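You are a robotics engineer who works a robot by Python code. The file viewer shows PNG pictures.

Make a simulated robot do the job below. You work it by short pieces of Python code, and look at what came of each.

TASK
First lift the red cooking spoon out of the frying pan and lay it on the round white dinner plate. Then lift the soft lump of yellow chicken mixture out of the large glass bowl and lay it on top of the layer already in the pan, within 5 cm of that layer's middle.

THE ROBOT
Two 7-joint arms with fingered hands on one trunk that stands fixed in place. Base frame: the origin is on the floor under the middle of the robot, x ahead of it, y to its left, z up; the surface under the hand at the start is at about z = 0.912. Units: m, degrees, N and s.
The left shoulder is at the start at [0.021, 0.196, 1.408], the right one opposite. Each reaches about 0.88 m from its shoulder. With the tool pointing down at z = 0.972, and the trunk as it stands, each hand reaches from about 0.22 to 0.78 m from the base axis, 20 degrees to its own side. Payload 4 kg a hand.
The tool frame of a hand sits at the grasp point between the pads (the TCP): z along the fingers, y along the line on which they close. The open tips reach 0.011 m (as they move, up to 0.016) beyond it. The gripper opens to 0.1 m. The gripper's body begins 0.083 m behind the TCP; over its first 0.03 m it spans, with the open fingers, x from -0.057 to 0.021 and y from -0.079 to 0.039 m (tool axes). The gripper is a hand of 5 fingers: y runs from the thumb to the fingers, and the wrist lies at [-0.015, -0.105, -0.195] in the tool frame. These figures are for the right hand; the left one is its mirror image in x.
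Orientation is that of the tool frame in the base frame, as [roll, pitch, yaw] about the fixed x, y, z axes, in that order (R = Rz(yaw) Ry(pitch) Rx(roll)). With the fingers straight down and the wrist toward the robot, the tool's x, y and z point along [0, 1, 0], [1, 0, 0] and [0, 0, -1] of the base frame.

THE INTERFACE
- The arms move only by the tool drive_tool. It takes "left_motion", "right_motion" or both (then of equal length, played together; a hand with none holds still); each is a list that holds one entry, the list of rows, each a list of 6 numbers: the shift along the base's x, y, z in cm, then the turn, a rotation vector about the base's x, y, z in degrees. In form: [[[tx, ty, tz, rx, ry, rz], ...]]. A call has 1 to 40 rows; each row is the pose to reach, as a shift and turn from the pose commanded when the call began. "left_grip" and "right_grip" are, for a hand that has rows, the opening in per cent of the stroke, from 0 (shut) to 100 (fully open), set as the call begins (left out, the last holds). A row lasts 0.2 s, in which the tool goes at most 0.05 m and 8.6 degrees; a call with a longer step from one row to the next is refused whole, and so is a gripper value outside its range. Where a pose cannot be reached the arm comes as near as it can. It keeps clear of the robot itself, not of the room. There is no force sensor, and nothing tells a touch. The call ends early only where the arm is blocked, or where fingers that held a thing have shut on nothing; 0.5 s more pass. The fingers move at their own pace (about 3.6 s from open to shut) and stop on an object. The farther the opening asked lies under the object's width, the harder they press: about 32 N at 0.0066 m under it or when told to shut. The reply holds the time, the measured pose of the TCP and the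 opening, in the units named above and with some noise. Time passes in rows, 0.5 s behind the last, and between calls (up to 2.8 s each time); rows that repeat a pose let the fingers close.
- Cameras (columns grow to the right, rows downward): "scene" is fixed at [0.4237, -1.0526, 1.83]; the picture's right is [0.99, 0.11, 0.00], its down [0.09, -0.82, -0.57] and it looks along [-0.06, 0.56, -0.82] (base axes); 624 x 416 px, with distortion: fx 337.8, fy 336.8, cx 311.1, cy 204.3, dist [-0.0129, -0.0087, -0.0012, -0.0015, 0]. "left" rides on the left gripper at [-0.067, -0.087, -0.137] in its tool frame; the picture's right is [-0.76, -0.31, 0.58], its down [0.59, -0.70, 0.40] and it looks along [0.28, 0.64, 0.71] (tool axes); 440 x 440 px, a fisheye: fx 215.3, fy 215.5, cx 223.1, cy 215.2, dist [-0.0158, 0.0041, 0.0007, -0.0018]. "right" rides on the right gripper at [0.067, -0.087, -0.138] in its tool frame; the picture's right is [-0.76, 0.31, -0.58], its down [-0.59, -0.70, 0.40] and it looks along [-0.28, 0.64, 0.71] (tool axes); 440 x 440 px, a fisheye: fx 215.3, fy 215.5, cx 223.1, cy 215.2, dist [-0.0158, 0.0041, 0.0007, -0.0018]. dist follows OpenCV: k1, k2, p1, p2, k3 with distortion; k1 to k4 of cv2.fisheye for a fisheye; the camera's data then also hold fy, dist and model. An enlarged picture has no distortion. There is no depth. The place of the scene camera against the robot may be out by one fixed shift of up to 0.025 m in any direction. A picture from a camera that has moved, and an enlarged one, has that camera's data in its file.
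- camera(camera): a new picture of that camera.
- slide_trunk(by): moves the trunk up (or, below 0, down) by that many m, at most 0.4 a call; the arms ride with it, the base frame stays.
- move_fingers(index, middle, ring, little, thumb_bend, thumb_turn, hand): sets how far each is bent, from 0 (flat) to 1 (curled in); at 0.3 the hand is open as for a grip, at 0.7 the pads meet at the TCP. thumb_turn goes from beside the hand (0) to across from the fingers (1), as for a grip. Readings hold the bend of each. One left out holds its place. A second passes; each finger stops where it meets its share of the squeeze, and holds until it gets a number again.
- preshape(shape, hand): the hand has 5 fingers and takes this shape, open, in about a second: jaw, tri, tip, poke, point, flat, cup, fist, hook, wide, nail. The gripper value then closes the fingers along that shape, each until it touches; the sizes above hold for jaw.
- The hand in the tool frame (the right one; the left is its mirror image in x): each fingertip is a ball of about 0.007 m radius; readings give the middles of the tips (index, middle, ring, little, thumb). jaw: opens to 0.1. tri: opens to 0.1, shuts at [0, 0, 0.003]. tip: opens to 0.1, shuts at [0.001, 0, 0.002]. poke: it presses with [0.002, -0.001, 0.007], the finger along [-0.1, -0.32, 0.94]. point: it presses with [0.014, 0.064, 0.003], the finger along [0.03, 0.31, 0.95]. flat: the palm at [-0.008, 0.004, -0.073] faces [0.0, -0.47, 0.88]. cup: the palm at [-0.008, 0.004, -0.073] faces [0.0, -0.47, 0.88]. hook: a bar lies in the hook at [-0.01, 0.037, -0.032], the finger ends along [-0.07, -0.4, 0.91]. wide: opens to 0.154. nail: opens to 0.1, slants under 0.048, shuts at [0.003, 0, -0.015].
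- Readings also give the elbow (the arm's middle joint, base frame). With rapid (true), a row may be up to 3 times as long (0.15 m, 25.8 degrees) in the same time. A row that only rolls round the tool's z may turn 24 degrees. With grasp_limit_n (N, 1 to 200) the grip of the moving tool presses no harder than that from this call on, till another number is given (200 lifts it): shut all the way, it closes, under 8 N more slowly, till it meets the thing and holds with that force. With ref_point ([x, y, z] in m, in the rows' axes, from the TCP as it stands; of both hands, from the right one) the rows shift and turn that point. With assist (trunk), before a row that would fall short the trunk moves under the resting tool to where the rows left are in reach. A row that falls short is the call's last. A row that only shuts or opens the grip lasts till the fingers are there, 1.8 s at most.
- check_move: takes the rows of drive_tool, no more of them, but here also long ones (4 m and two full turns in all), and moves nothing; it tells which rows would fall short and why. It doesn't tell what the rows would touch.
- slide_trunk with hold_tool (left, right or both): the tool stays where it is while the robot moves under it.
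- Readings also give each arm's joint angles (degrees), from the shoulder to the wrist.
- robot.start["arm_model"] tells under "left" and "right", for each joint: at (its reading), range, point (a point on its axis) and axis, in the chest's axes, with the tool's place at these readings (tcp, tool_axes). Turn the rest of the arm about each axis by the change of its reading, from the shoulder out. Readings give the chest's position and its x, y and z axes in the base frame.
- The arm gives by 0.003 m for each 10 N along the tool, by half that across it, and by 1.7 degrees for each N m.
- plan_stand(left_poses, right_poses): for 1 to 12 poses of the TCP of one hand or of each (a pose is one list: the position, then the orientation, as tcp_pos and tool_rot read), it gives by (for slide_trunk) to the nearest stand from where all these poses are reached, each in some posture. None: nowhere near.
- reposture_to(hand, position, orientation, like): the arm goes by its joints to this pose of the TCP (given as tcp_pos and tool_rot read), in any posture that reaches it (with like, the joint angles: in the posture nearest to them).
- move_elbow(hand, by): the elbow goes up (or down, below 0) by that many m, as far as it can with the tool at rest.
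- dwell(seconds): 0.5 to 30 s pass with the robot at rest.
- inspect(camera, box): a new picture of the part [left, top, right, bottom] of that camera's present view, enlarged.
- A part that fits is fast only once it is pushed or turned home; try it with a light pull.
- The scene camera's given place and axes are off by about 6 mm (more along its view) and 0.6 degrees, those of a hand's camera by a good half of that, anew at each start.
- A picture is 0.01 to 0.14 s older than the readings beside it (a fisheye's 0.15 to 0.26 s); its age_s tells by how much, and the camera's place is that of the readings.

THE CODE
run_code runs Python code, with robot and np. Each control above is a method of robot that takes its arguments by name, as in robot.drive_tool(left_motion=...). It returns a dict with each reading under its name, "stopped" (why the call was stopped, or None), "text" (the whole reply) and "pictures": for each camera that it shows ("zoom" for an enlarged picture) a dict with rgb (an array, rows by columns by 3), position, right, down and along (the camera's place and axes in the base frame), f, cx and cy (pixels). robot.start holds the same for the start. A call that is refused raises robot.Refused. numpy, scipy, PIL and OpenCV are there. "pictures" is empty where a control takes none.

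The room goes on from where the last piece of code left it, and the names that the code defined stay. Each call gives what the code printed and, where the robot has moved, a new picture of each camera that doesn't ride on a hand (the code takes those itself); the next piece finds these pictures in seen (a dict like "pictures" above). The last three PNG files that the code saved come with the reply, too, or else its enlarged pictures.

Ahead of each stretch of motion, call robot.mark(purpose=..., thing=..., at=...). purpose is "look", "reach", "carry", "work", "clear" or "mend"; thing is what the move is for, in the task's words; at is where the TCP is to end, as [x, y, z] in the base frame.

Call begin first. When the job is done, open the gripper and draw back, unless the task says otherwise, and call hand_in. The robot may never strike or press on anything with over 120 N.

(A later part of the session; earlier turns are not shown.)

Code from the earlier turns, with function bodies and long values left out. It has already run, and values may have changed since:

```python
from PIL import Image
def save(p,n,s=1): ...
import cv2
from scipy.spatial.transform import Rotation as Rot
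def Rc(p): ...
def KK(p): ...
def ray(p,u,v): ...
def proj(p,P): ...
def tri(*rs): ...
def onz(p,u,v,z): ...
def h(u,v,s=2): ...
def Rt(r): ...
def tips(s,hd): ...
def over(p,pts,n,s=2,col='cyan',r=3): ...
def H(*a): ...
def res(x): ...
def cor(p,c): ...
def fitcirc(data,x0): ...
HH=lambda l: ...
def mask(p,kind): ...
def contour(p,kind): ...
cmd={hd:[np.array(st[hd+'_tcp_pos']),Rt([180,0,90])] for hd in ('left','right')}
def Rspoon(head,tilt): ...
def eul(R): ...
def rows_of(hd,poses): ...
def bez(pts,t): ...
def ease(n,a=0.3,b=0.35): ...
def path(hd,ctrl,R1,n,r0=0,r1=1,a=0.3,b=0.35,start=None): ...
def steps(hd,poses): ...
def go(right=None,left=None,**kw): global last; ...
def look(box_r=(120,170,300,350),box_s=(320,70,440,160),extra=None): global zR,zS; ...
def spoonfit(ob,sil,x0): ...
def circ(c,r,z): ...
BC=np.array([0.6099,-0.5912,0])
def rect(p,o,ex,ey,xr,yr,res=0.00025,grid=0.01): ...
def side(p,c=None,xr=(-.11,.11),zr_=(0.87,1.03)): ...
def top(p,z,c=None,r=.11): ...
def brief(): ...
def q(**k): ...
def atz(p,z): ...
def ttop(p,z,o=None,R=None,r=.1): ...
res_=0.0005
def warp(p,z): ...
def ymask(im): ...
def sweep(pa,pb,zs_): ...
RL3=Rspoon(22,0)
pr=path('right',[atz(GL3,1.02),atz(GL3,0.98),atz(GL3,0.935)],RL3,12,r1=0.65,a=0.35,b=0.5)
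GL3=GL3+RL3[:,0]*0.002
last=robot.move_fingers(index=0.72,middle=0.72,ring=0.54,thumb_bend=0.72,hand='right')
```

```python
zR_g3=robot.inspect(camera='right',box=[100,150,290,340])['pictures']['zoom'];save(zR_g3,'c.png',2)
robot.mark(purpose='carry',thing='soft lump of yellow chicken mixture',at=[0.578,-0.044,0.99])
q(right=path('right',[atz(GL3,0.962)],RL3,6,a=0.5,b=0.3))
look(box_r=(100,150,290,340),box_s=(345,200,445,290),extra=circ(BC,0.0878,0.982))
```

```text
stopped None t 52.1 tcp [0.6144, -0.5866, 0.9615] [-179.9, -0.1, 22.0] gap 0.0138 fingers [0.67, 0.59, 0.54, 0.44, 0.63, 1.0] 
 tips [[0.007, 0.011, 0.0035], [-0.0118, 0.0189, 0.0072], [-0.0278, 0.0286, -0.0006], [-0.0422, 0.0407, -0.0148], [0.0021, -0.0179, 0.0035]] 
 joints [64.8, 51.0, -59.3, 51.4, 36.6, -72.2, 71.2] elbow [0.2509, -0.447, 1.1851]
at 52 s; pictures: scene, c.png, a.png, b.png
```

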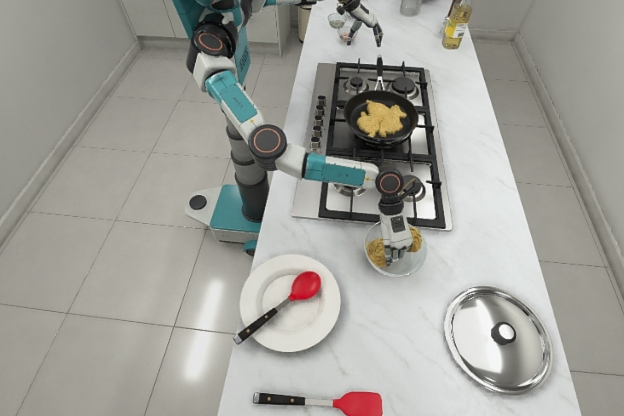

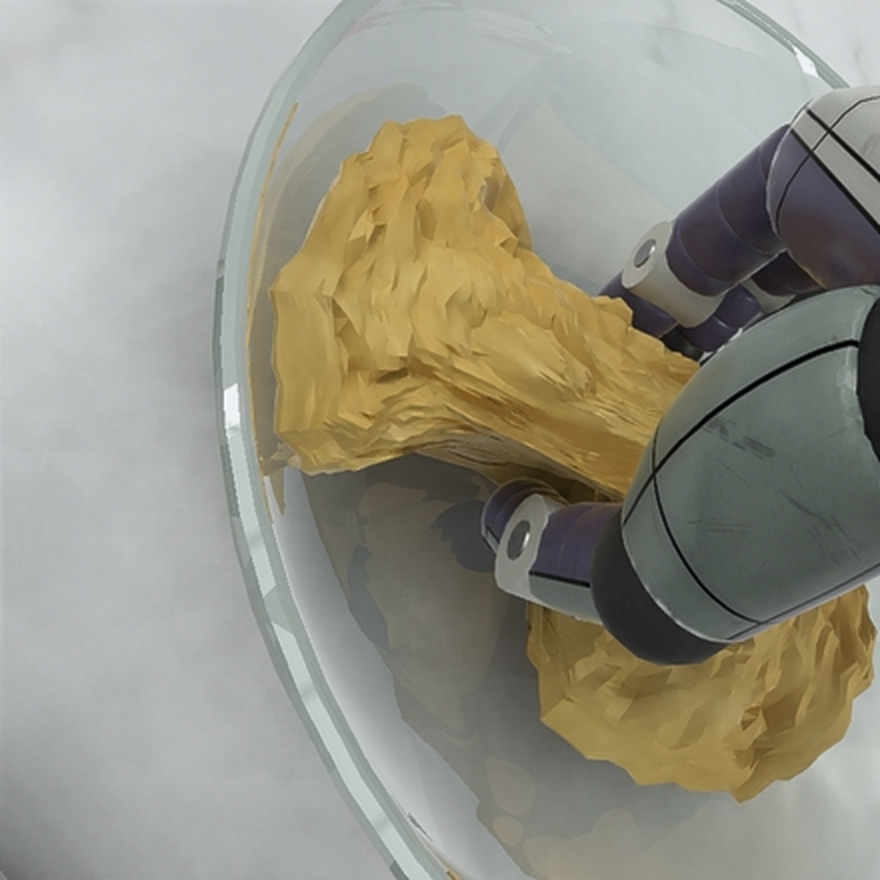

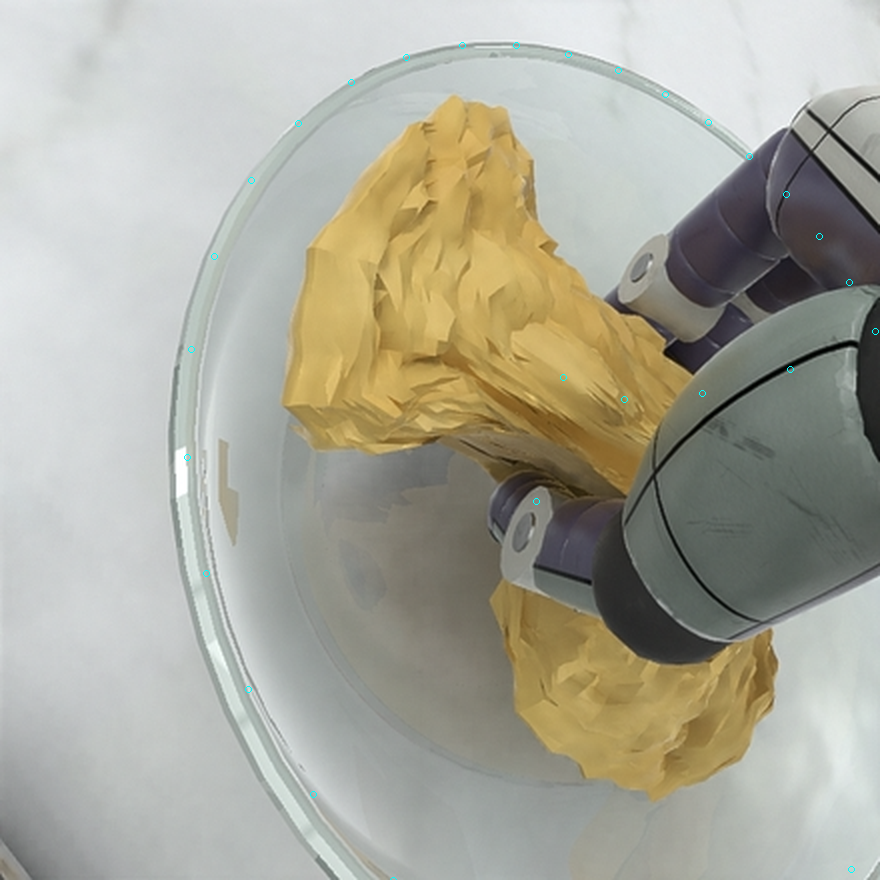

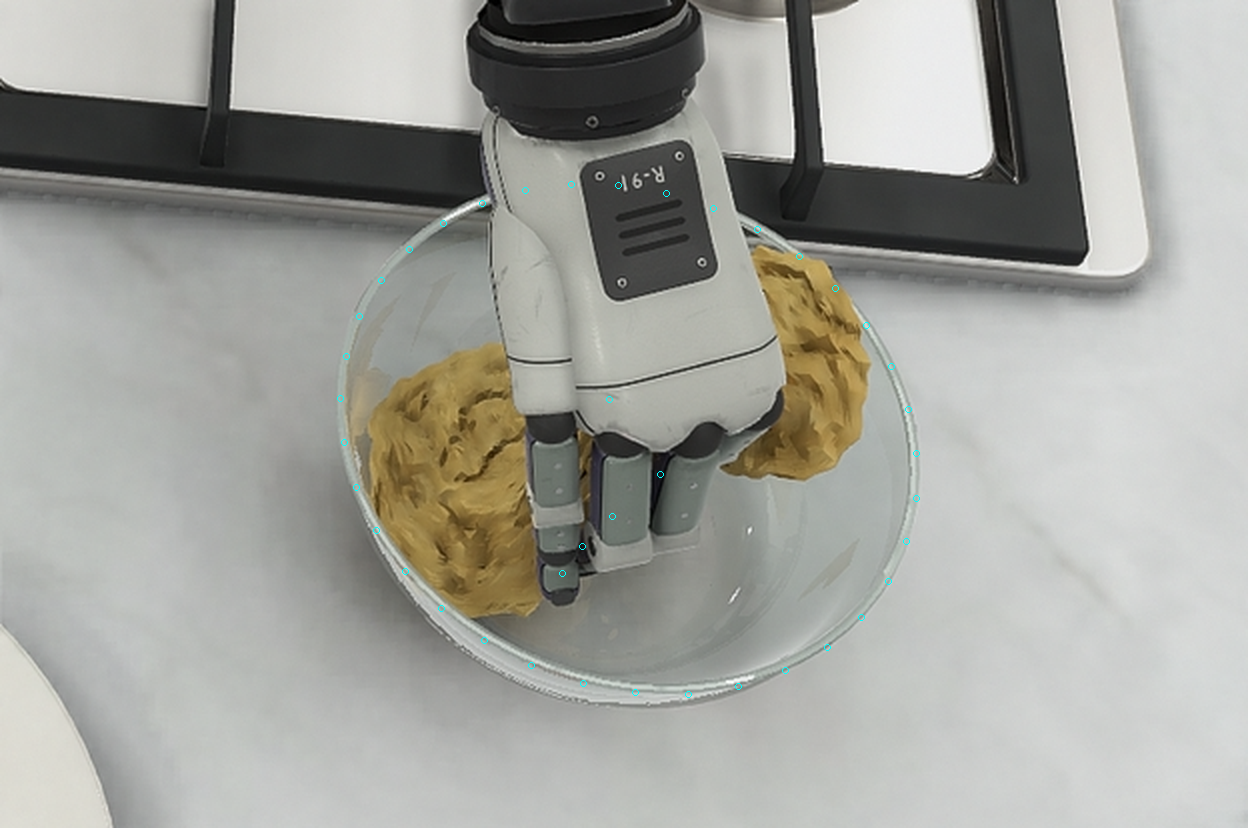

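```python
zR_l1=zR
RL4=Rspoon(22,10)
q(right=path('right',[atz(GL3,1.005)+RL3[:,0]*0.003],RL4,6,a=0.4,b=0.4))
look(box_r=(100,150,290,340),box_s=(345,185,455,290),extra=circ(BC,0.0878,0.982))
```

```text
stopped None t 54.2 tcp [0.6169, -0.5851, 1.0049] [-179.9, 10.1, 21.9] gap 0.0127 fingers [0.68, 0.59, 0.54, 0.44, 0.63, 1.0] 
 tips [[0.0076, 0.0097, 0.003], [-0.0122, 0.0182, 0.0077], [-0.0278, 0.0286, -0.0006], [-0.0422, 0.0407, -0.0148], [0.0018, -0.017, 0.0026]] 
 joints [73.6, 44.5, -62.0, 41.7, 33.2, -81.1, 61.6] elbow [0.2835, -0.4182, 1.2099]
at 54 s; pictures: scene, a.png, b.png
```

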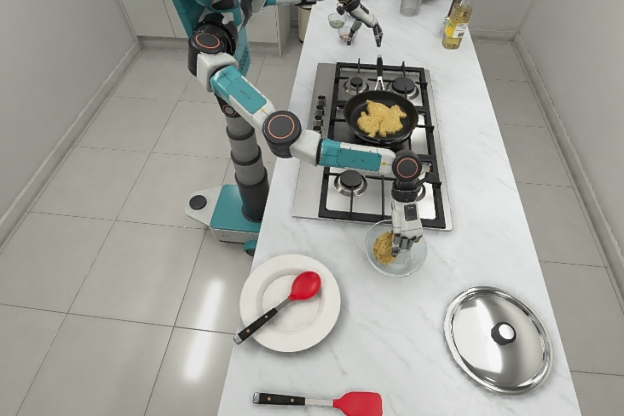

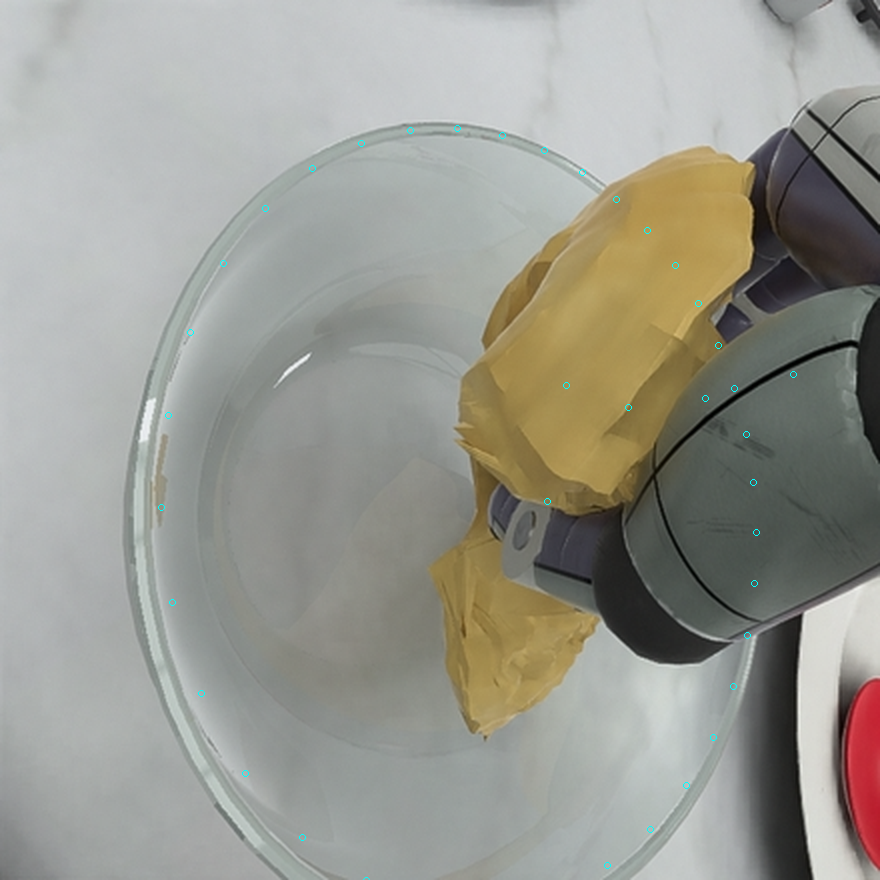

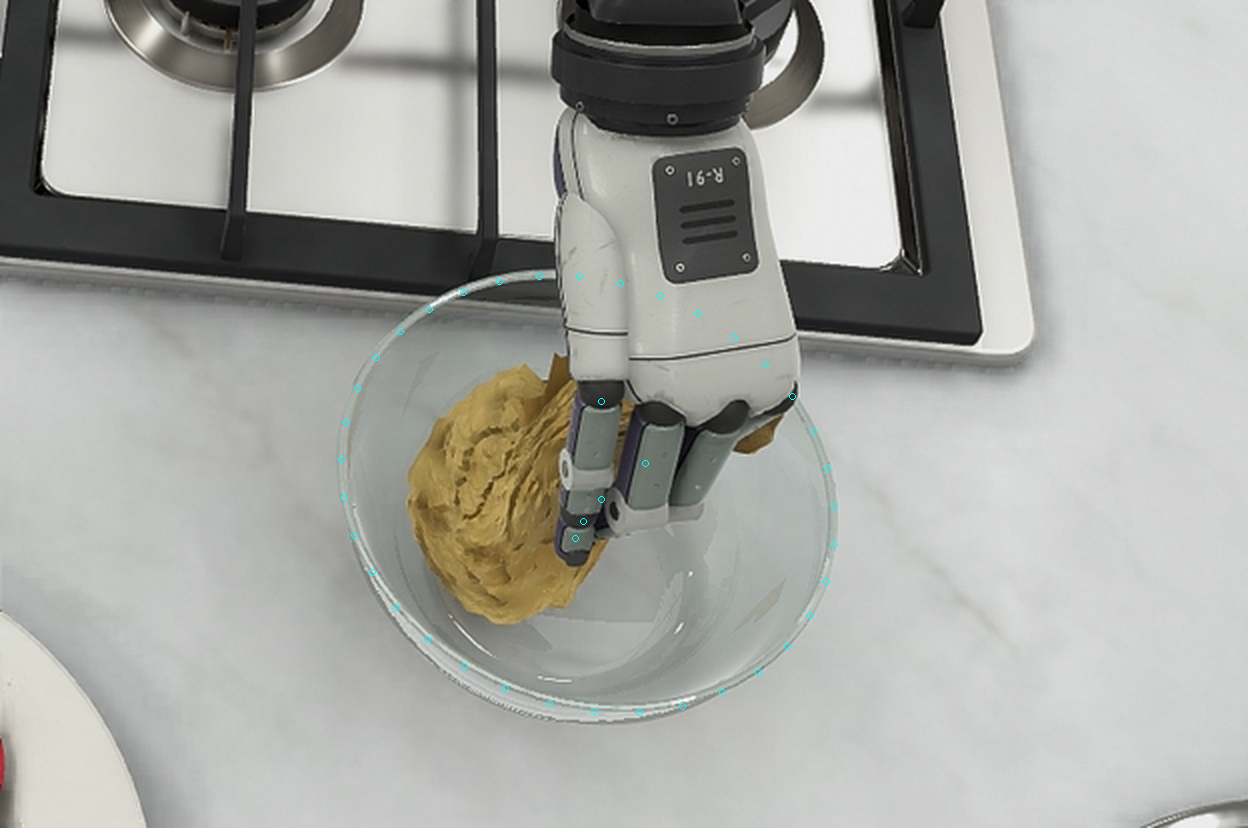

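```python
zR_l2,zS_l2=zR,zS
look(box_r=(100,150,290,340),box_s=(345,185,455,290))
print('mask change',(mask(zR,'y')!=mask(zR_l2,'y')).sum(),mask(zR,'y').sum())
OUT=np.array([[-0.012,-0.043,0],[-0.022,-0.05,0],[-0.045,-0.047,-0.003],[-0.066,-0.035,-0.005],[-0.076,-0.01,-0.006],[-0.074,0.015,-0.006],[-0.062,0.034,-0.005],[-0.04,0.043,-0.002],[0.045,-0.036,-0.012],[0.066,-0.02,-0.02],[0.072,0.005,-0.022],[0.064,0.028,-0.02],[0.045,0.035,-0.01]])
def lumppts(th_,p=None,R=None):
    p=cmd['right'][0] if p is None else p;R=cmd['right'][1] if R is None else R
    return p+Rot.from_euler('y',th_,degrees=True).apply(OUT)@R.T
ims=[]
for t in (50,65,80):
    P=lumppts(t);print(t,P[:,2].min(),P[4])
    over(cor(zS,'s'),P,'t.png',s=1,r=2,col='red');a=np.asarray(Image.open('t.png'))[:414,150:450]
    over(cor(zR,'r'),P,'t.png',s=1,r=2,col='red');b=np.asarray(Image.open('t.png'))[:414,140:440]
    ims.append(np.vstack([a,b]))
Image.fromarray(np.hstack(ims)).resize((1350,1242),Image.LANCZOS).save('t.png')
```

```text
mask change 68 21673
50 0.9607444083225368 [ 0.5551 -0.6002  0.9607]
65 0.9461859032521428 [ 0.5677 -0.5952  0.9462]
80 0.9356354816802249 [ 0.5833 -0.5888  0.9356]
at 54 s; pictures: a.png, b.png, t.png
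```

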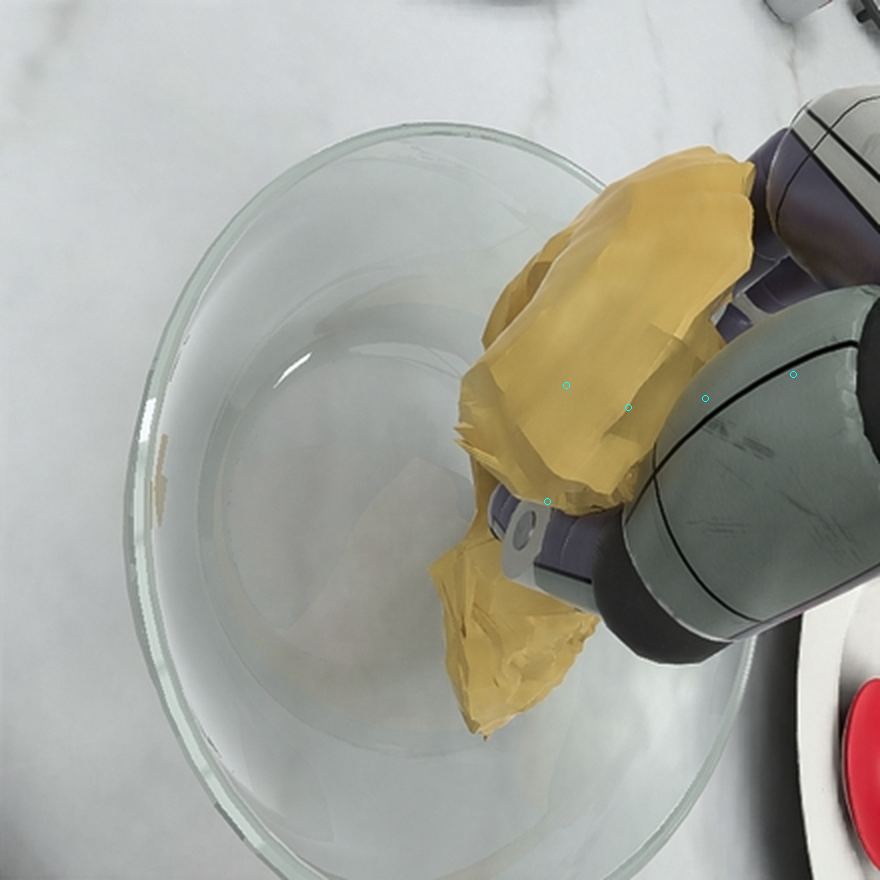

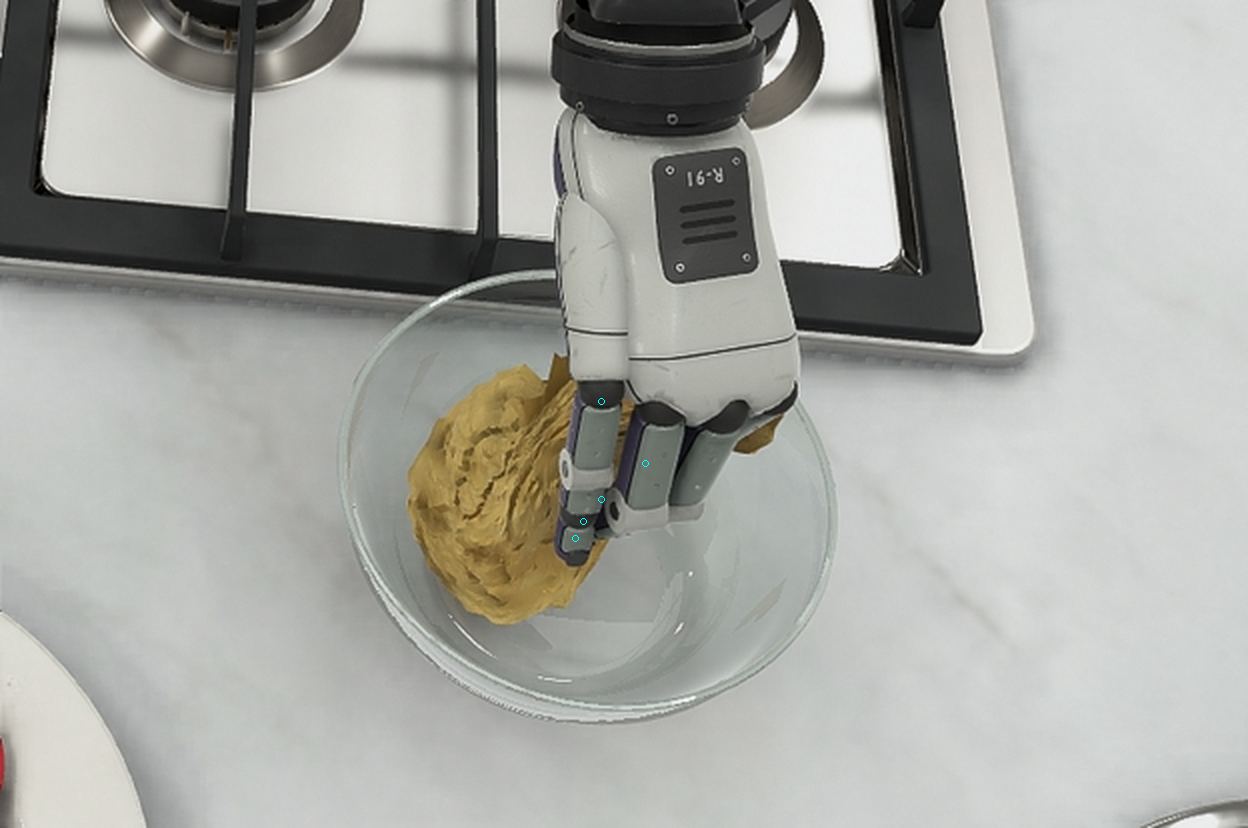

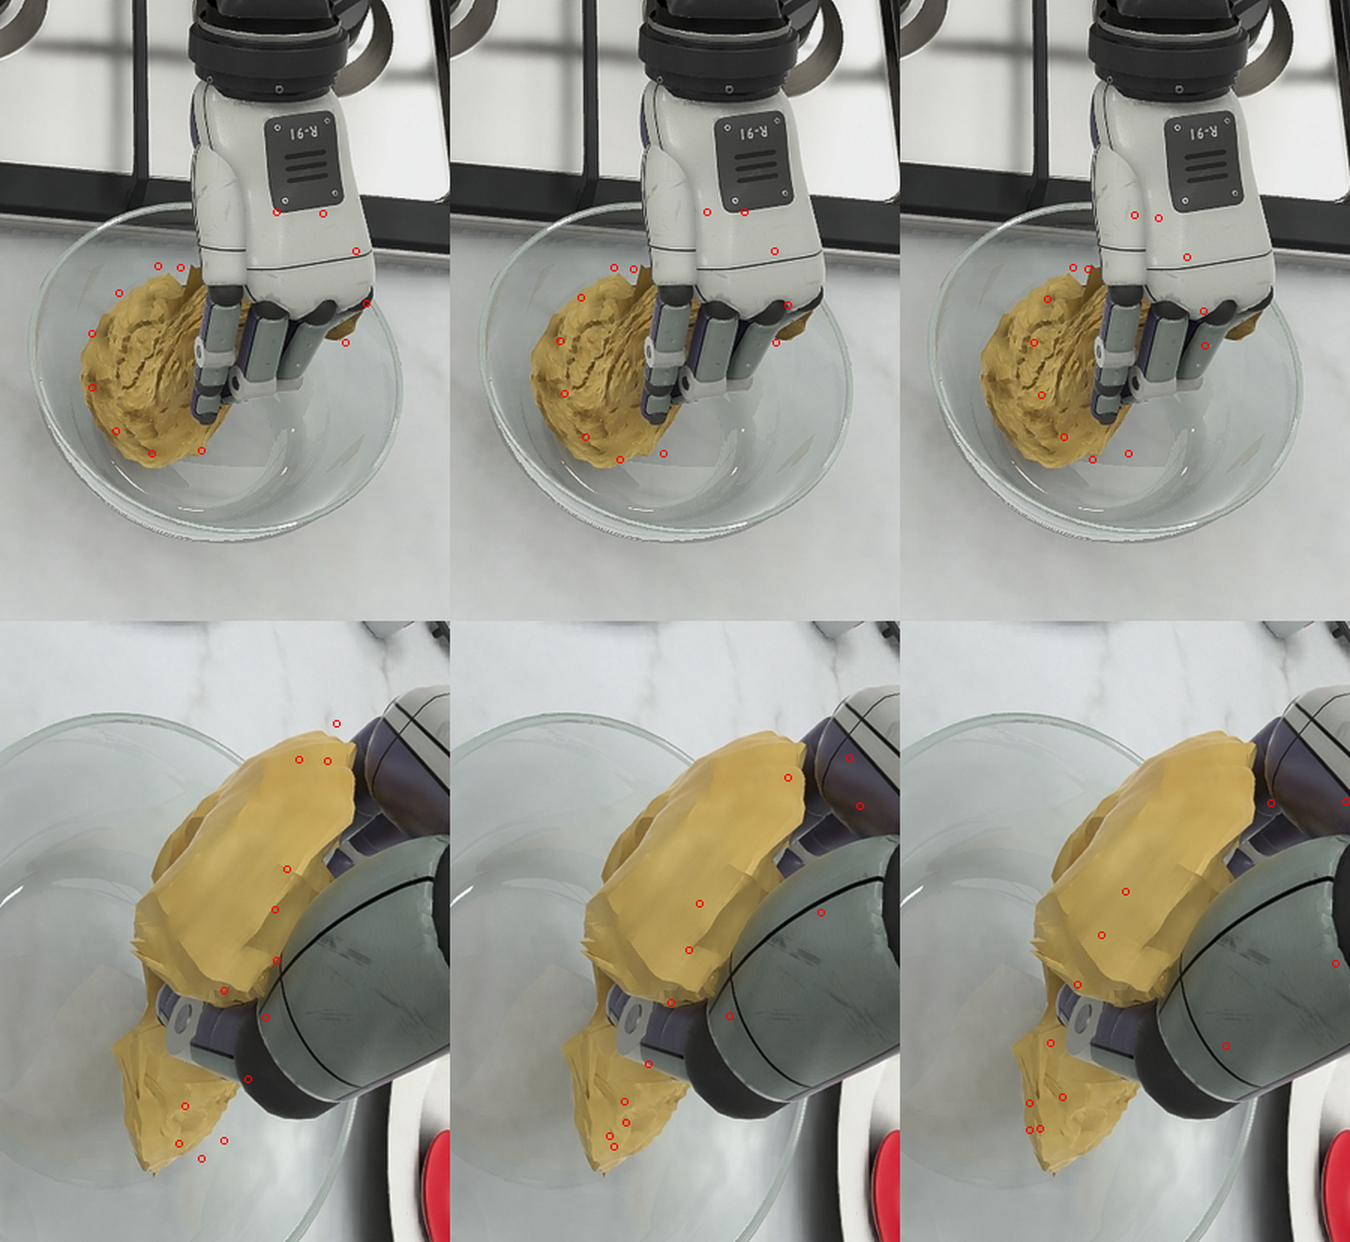

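```python
RL5=Rspoon(26,15)
pr=path('right',[atz(GL3,1.045)+RL3[:,0]*0.003],RL5,6,a=0.5,b=0.4)
c=robot.check_move(right_motion=[rows_of('right',pr)]);print(c['text']);assert c['text'].startswith('every row')
q(right=pr)
look(box_r=(100,150,290,340),box_s=(345,175,465,290))
print('mask change',(mask(zR,'y')!=mask(zR_l2,'y')).sum(),mask(zR,'y').sum())
```

```text
every row is in reach
right fingertips at the last pose, as now bent (base frame): [[0.627, -0.592, 1.04], [0.613, -0.607, 1.041], [0.605, -0.622, 1.052], [0.601, -0.638, 1.07], [0.611, -0.569, 1.041]]
stopped None t 55.7 tcp [0.6182, -0.5842, 1.0453] [179.9, 14.9, 25.7] gap 0.0125 fingers [0.68, 0.59, 0.54, 0.44, 0.63, 1.0] 
 tips [[0.0076, 0.0097, 0.003], [-0.0122, 0.0182, 0.0077], [-0.0278, 0.0286, -0.0006], [-0.0422, 0.0407, -0.0148], [0.0031, -0.0173, 0.0025]] 
 joints [78.0, 43.7, -63.0, 41.0, 31.7, -85.0, 54.1] elbow [0.292, -0.4141, 1.2276]
mask change 2352 21217
at 56 s; pictures: scene, a.png, b.png
```

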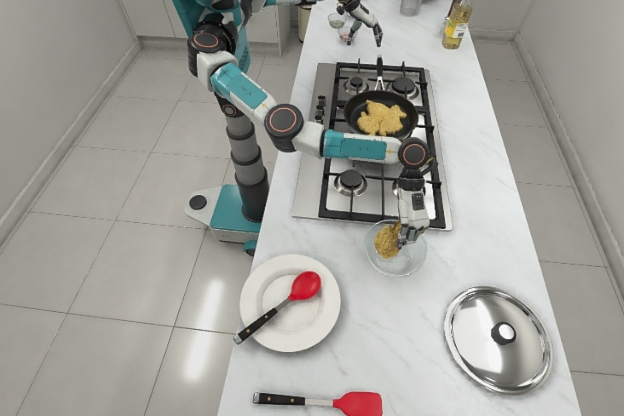

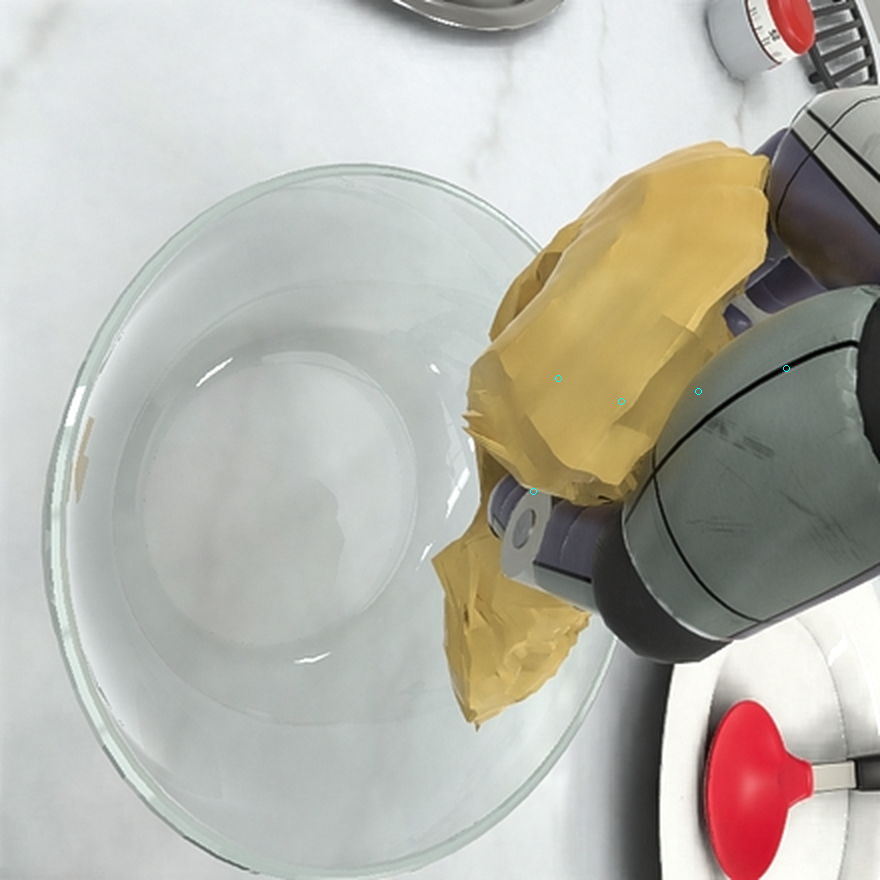

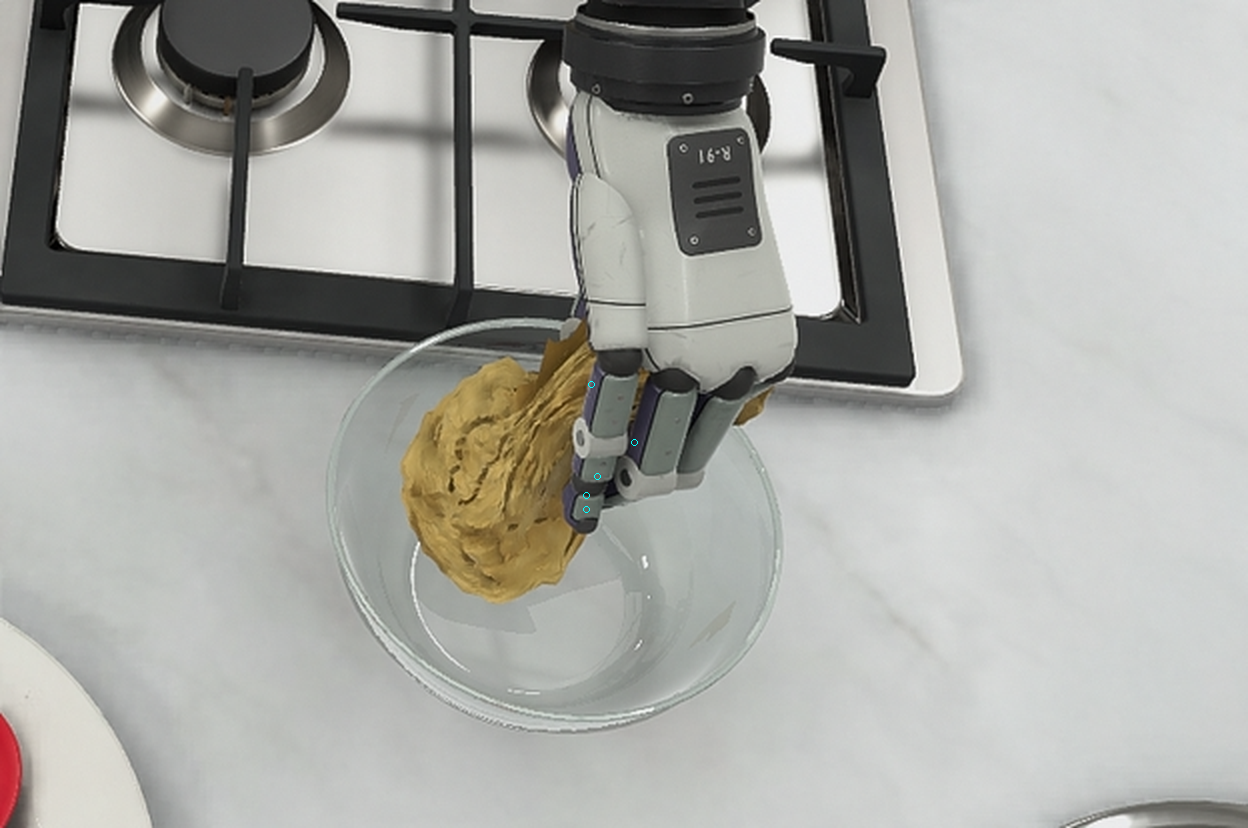

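```python
zR_l3=zR
pa=cor(robot.inspect(camera='scene',box=[345,90,420,145])['pictures']['zoom'],'s')
pb=cor(robot.inspect(camera='left',box=[315,105,440,210])['pictures']['zoom'],'l')
LYC=np.array([0.577,-0.053,0])
BC0=BC;BC=LYC
zs_=np.arange(0.955,0.995,0.001)
S,V=sweep(pa,pb,zs_);Hm=zs_[S.argmax(0)];conf=S.max(0)
print('     '+' '.join('%3d'%x for x in range(-8,9,2)))
for y in range(8,-9,-2):
    print('%3d: '%y+' '.join(('%3d'%round((Hm[i,j]-0.9)*1000) if conf[i,j]>0.35 else ('  ?' if conf[i,j]>-1 else '  .')) for x in range(-8,9,2) for i,j in [(int((0.09-y/100)/res_),int((x/100+0.09)/res_))]))
Image.fromarray(np.hstack([top(pa,0.972,r=.1),top(pb,0.972,r=.1)])).save('a.png')
BC=BC0
for hd in (60,70,80,90):
    RP=Rspoon(hd,15);xh=Rspoon(hd,0)[:,0]
    F=atz(LYC+xh*0.01,0.986);A_=atz(LYC-xh*0.02,1.075)
    pr=path('right',[atz(GL3,1.13),np.array([0.61,-0.56,1.135]),np.array([0.57,-0.12,1.13]),atz(A_,1.125),A_],RP,26,r0=0.1,r1=0.85,a=0.4,b=0.4)
    print(hd,steps('right',pr),robot.check_move(right_motion=[rows_of('right',pr+[(F,Rspoon(hd,10))])])['text'].split('\n')[0])
print(np.array([p for p,_ in pr]))
```

```text
-8  -6  -4  -2   0   2   4   6   8
  8:   .  84  72  79   ?  68  68  73   .
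  6:   .  95  57  78  74  69  59  72  66
  4:   .   .  85  70  70  70  74  72  72
  2:   .  67  75  69  71  74  75  69   .
  0:  66  77  73  73  71  75  76  68   .
 -2:  74  79  75  73  73  77  75  70   .
 -4:  62  74  73  72  72  73  75  65   .
 -6:   .  63  70  66  70   ?  66   .   .
 -8:   .   .  64   .   ?   .   .   .   .
60 (np.float64(0.031417938246348864), np.float64(2.4565570167746342)) every row is in reach
70 (np.float64(0.03133075779846362), np.float64(3.1790737864142136)) every row is in reach
80 (np.float64(0.03127311753639187), np.float64(3.90159055605381)) every row is in reach
90 (np.float64(0.03124704752512425), np.float64(4.624107325693405)) every row is in reach
[[ 0.6163 -0.5863  1.0474]
 [ 0.6161 -0.5862  1.0544]
 [ 0.6156 -0.5852  1.0658]
 [ 0.6146 -0.5804  1.0807]
 [ 0.6129 -0.5676  1.0953]
 [ 0.6106 -0.5473  1.1059]
 [ 0.6081 -0.5225  1.113 ]
 [ 0.6055 -0.4947  1.1179]
 [ 0.6028 -0.4651  1.1213]
 [ 0.6001 -0.4343  1.1237]
 [ 0.5975 -0.4032  1.1252]
 [ 0.5949 -0.3721  1.126 ]
 [ 0.5924 -0.3409  1.1264]
 [ 0.59   -0.3098  1.1263]
 [ 0.5877 -0.2786  1.1258]
 [ 0.5855 -0.2475  1.1248]
 [ 0.5834 -0.2166  1.1233]
 [ 0.5815 -0.1868  1.1212]
 [ 0.5798 -0.1587  1.1184]
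 [ 0.5785 -0.133   1.1148]
 [ 0.5775 -0.1105  1.11  ]
 [ 0.5769 -0.092   1.1035]
 [ 0.5768 -0.0792  1.0944]
 [ 0.5769 -0.074   1.0843]
 [ 0.577  -0.073   1.0774]
 [ 0.577  -0.073   1.075 ]]
at 56 s; pictures: scene, a.png
```

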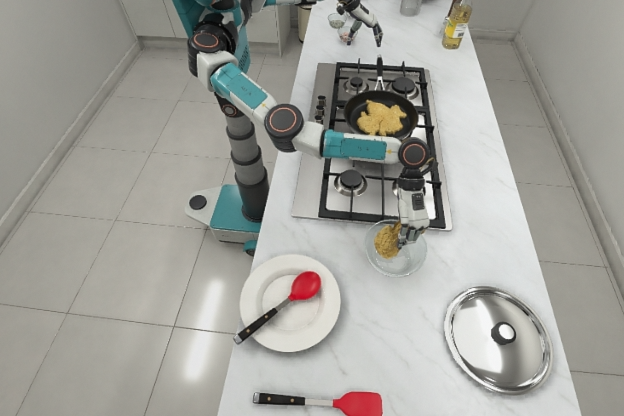

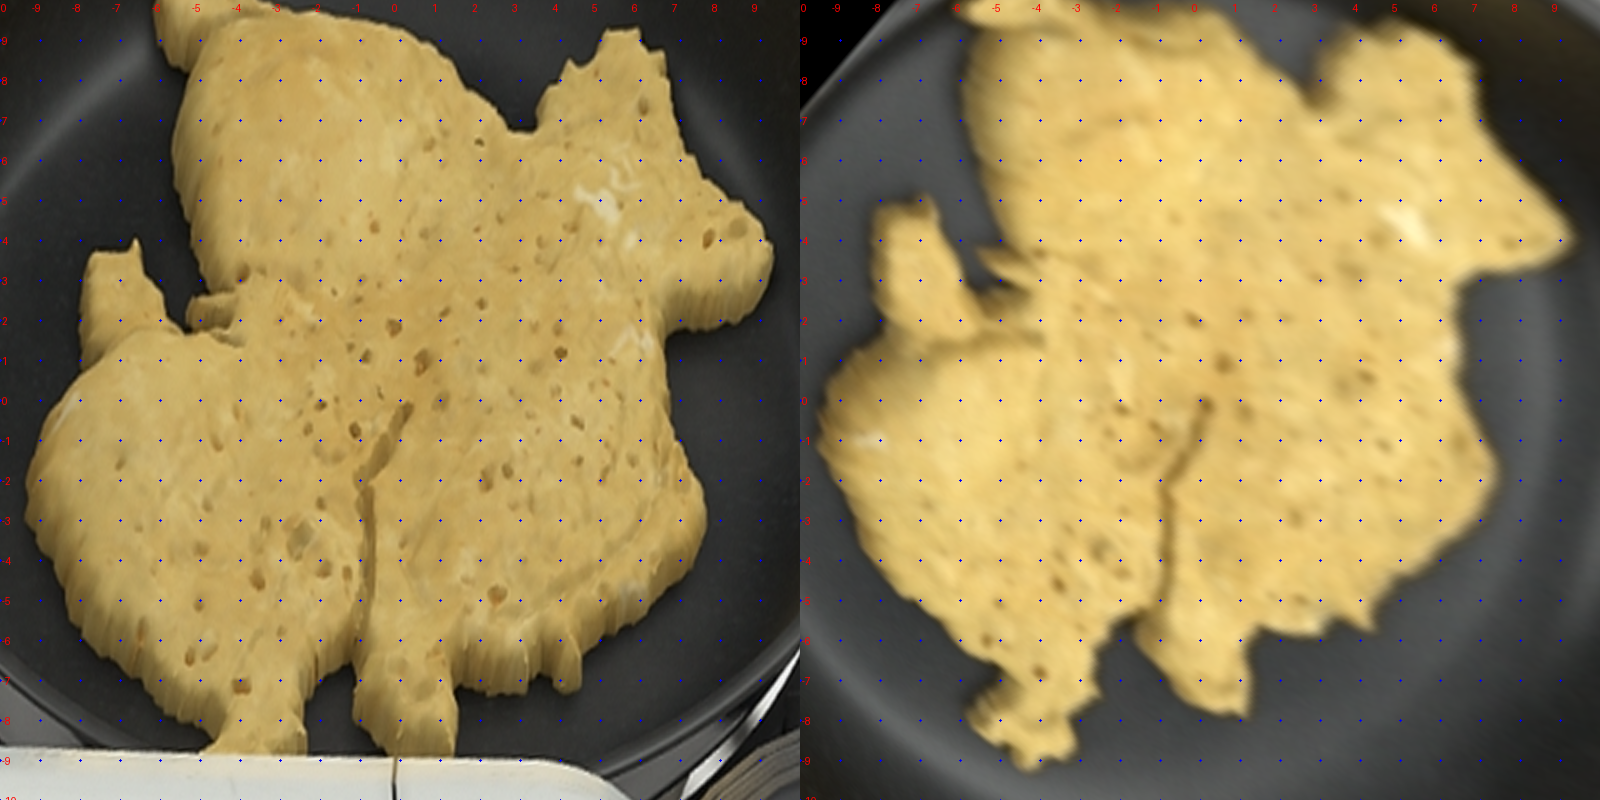

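```python
LYC=np.array([0.574,-0.048,0])
for hd in (54,57,60,65):
    RP=Rspoon(hd,15);xh=Rspoon(hd,0)[:,0]
    F=atz(LYC+xh*0.01,0.988);A_=atz(LYC-xh*0.015,1.075)
    pr=path('right',[atz(GL3,1.13),np.array([0.61,-0.56,1.135]),np.array([0.57,-0.12,1.12]),atz(A_,1.12),A_],RP,26,r0=0.1,r1=0.75,a=0.4,b=0.4)
    t=robot.check_move(right_motion=[rows_of('right',pr+[(F,Rspoon(hd,8)),(F+[0,0,.1],Rspoon(hd,3))])])['text'].split('\n')[0];print(hd,t)
    if t.startswith('every row'): break
assert t.startswith('every row')
HP=hd
robot.mark(purpose='carry',thing='soft lump of yellow chicken mixture',at=[float(v) for v in F])
q(right=pr)
look(box_r=(100,150,290,340),box_s=(320,60,440,160))
print('mask change',(mask(zR,'y')!=mask(zR_l3,'y')).sum(),mask(zR,'y').sum())
zL=robot.inspect(camera='left',box=[300,40,440,215])['pictures']['zoom'];over(cor(zL,'l'),tips(last,'right'),'c.png')
```

```text
54 every row is in reach
stopped None t 61.2 tcp [0.5654, -0.0585, 1.0749] [179.9, 15.0, 53.9] gap 0.0116 fingers [0.68, 0.59, 0.54, 0.44, 0.63, 1.0] 
 tips [[0.0076, 0.0097, 0.003], [-0.0122, 0.0182, 0.0077], [-0.0278, 0.0286, -0.0006], [-0.0422, 0.0407, -0.0148], [0.0031, -0.0173, 0.0025]] 
 joints [100.7, 13.7, -104.4, 85.6, 67.6, -101.8, 100.7] elbow [0.3655, -0.2484, 1.3268]
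mask change 62969 80816
at 61 s; pictures: scene, a.png, b.png, c.png
```

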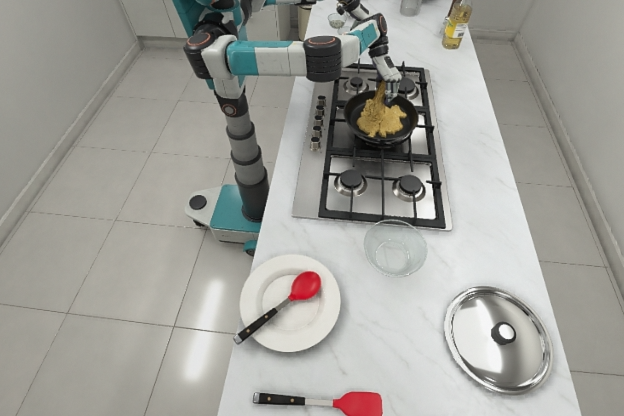

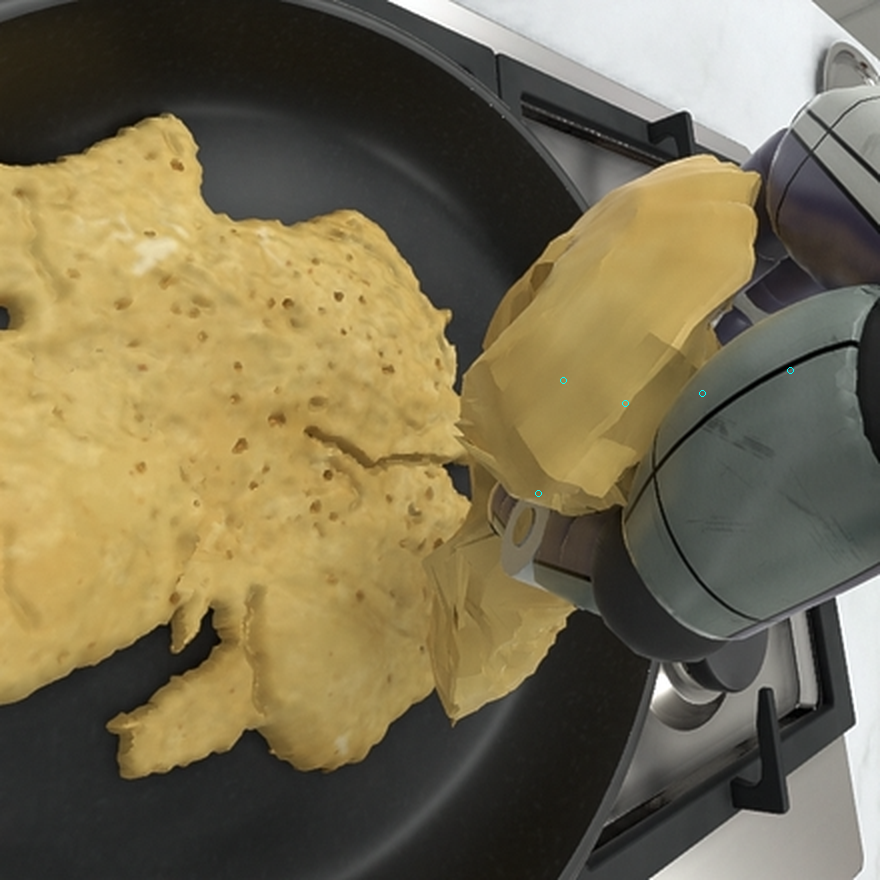

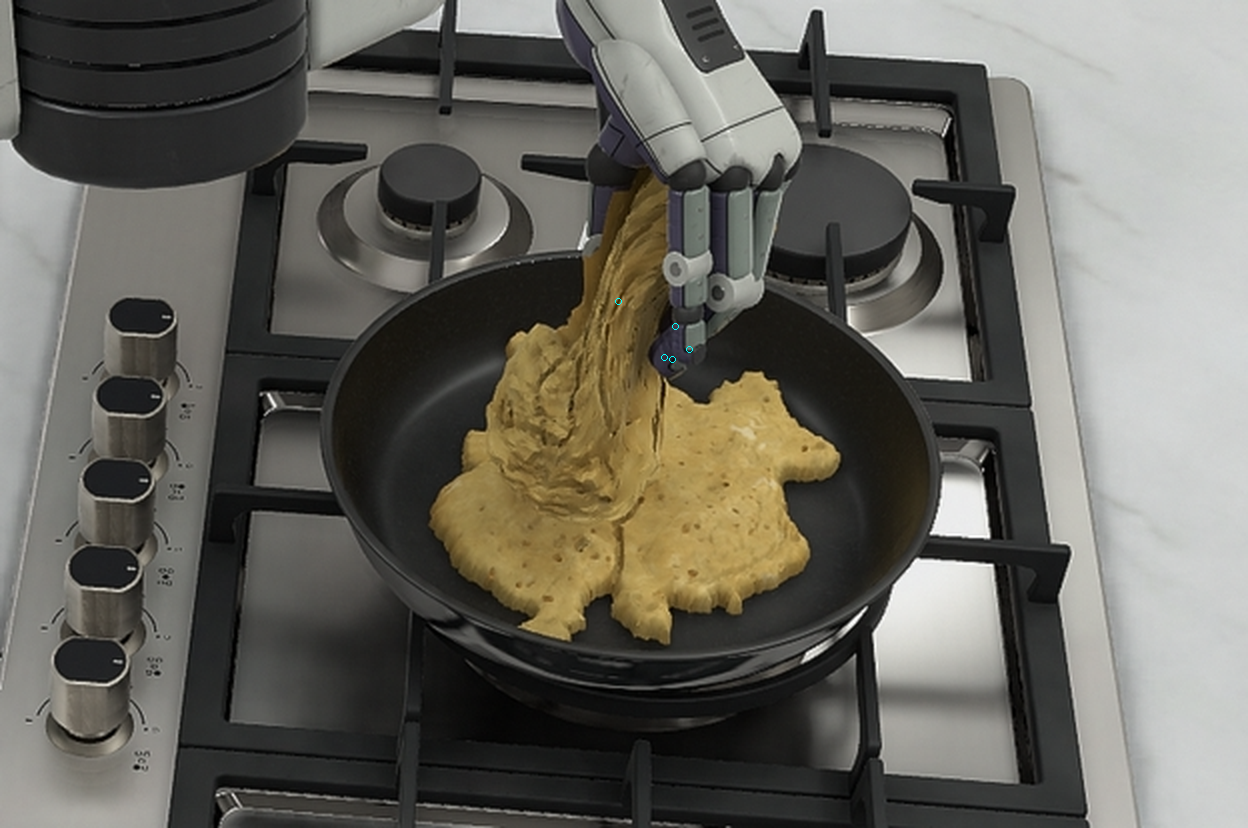

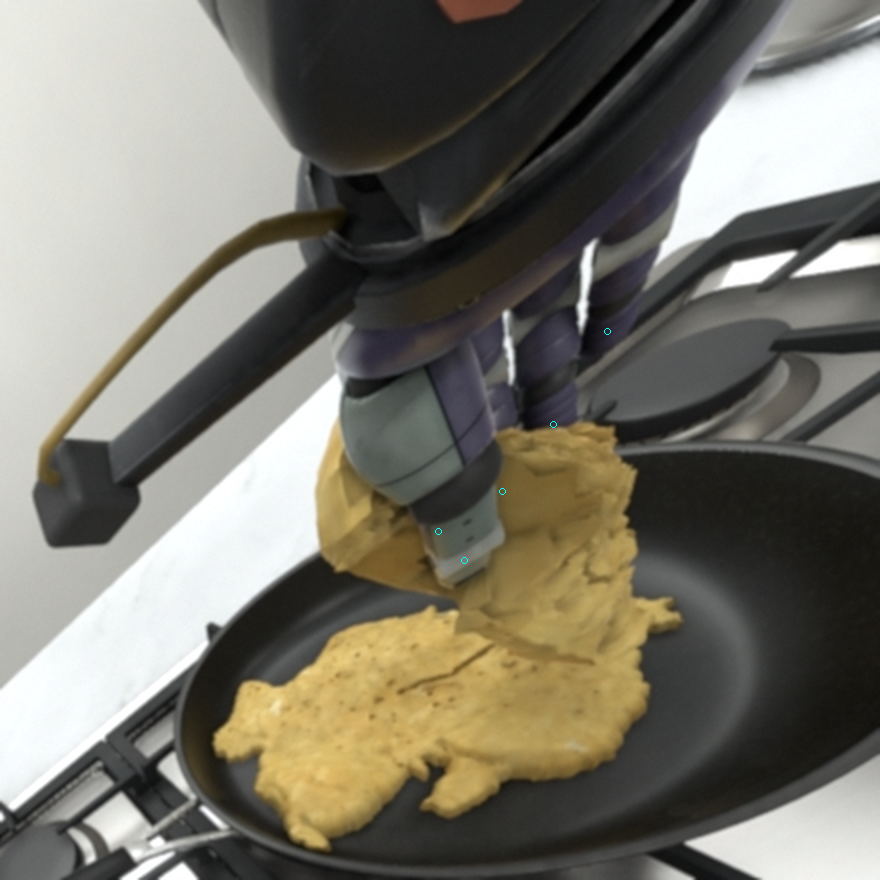

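```python
zRc=cor(zR,'r');zSc=cor(zS,'s');zLc=cor(zL,'l')
R0_=Rspoon(HP,0);T_=cmd['right'][0]
for a,b in [((455,725),(592,660)),((428,565),(457,630))]:
    P,e=tri(ray(zRc,*h(*a)),ray(zLc,*h(*b)));print(P,e,(P-T_)@R0_,proj(zSc,P)*2)
from matplotlib.path import Path
```

```text
[ 0.5025 -0.0559  1.0301] [0.0006, 0.0006] [-0.0334 -0.0532  0.0449] [[488.3184 385.5333]]
[ 0.5406 -0.0357  1.0492] [0.0007, 0.0007] [ 0.0053 -0.0343  0.0258] [[581.9994 325.9871]]
Traceback (most recent call last):
  File "code53", line 6, in <module>
    from matplotlib.path import Path
ModuleNotFoundError: No module named 'matplotlib'
at 61 s; pictures: none, as the robot has not moved
```

```python
def pm(p,poly):
    m=np.zeros((p['rgb'].shape[0]*2,p['rgb'].shape[1]*2),np.uint8);cv2.fillPoly(m,[np.array(poly,np.int32)],1);return m
polys=[(zSc,[(640,170),(612,195),(585,260),(582,310),(565,328),(535,325),(510,342),(490,400),(488,450),(515,490),(545,514),(600,521),(630,510),(660,470),(667,380),(700,360),(780,200),(760,120)]),
(zLc,[(335,425),(317,500),(335,568),(400,590),(458,598),(455,632),(510,652),(592,664),(625,640),(637,600),(637,470),(612,425),(500,425),(400,380)]),
(zRc,[(700,155),(640,175),(520,280),(462,380),(458,435),(472,520),(425,562),(435,680),(455,727),(520,685),(575,612),(650,660),(800,560),(860,300),(760,175)])]
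g=np.stack(np.meshgrid(np.arange(-.11,.08,.002),np.arange(-.07,.07,.002),np.arange(-.08,.11,.002),indexing='ij'),-1).reshape(-1,3)
W=T_+g@R0_.T;ok=np.ones(len(g),bool)
for p,poly in polys:
    m=pm(p,poly);uv=np.round(proj(p,W)*2+.5).astype(int);ins=(uv[:,0]>=0)&(uv[:,1]>=0)&(uv[:,0]<m.shape[1])&(uv[:,1]<m.shape[0]);ok&=ins;ok[ins]&=m[uv[ins,1],uv[ins,0]]>0
gg=g[ok]
for z in np.arange(-.06,.1,.01):
    s=gg[np.abs(gg[:,2]-z)<.0011]
    if len(s): print('below TCP %.2f'%z,'x',s[:,0].min().round(3),s[:,0].max().round(3),'y',s[:,1].min().round(3),s[:,1].max().round(3))
print(gg[:,2].max(),gg.mean(0))
```

```text
below TCP -0.06 x 0.018 0.048 y -0.016 0.012
below TCP -0.05 x 0.006 0.052 y -0.026 0.032
below TCP -0.04 x -0.008 0.052 y -0.034 0.032
below TCP -0.03 x -0.022 0.05 y -0.04 0.032
below TCP -0.02 x -0.028 0.046 y -0.046 0.034
below TCP -0.01 x -0.034 0.04 y -0.044 0.034
below TCP 0.00 x -0.04 0.034 y -0.04 0.032
below TCP 0.01 x -0.046 0.028 y -0.036 0.04
below TCP 0.02 x -0.052 0.022 y -0.046 0.044
below TCP 0.03 x -0.056 0.016 y -0.054 0.044
below TCP 0.04 x -0.062 0.006 y -0.052 0.042
below TCP 0.05 x -0.062 -0.002 y -0.05 0.036
below TCP 0.06 x -0.062 -0.008 y -0.042 0.03
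below TCP 0.07 x -0.058 -0.012 y -0.032 0.026
below TCP 0.08 x -0.048 -0.024 y -0.02 0.02
0.08600000000000015 [-0.008  -0.0027  0.0086]
at 61 s; pictures: none, as the robot has not moved
```

```python
xh=Rspoon(HP,0)[:,0]
F=atz(LYC+xh*0.018,0.992)
prof=[(-0.016,1.072),(-0.018,1.065),(-0.019,1.056),(-0.013,1.048),(-0.004,1.040),(0.004,1.030),(0.011,1.019),(0.015,1.008),(0.017,0.999),(0.018,0.994),(0.018,0.992)]
pr=[(atz(LYC+xh*a,z),Rspoon(HP,15-5*np.clip((i-2)/7,0,1))) for i,(a,z) in enumerate(prof)]
t=robot.check_move(right_motion=[rows_of('right',pr)])['text'];assert t.startswith('every row'),t
robot.mark(purpose='carry',thing='soft lump of yellow chicken mixture',at=[float(v) for v in F])
q(right=pr)
look(box_r=(100,150,290,340),box_s=(320,60,440,160),extra=[atz(LYC,0.974)])
zL=robot.inspect(camera='left',box=[310,70,440,215])['pictures']['zoom'];over(cor(zL,'l'),tips(last,'right'),'c.png')
```

```text
stopped None t 63.9 tcp [0.586, -0.0321, 0.991] [-179.8, 10.1, 53.9] gap 0.0113 fingers [0.68, 0.59, 0.54, 0.44, 0.63, 1.0] 
 tips [[0.0076, 0.0097, 0.003], [-0.0122, 0.0182, 0.0077], [-0.0278, 0.0286, -0.0006], [-0.0422, 0.0407, -0.0148], [0.002, -0.0155, 0.0023]] 
 joints [92.6, 9.8, -107.2, 79.1, 61.3, -92.9, 105.3] elbow [0.373, -0.2265, 1.2757]
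at 64 s; pictures: scene, a.png, b.png, c.png
```

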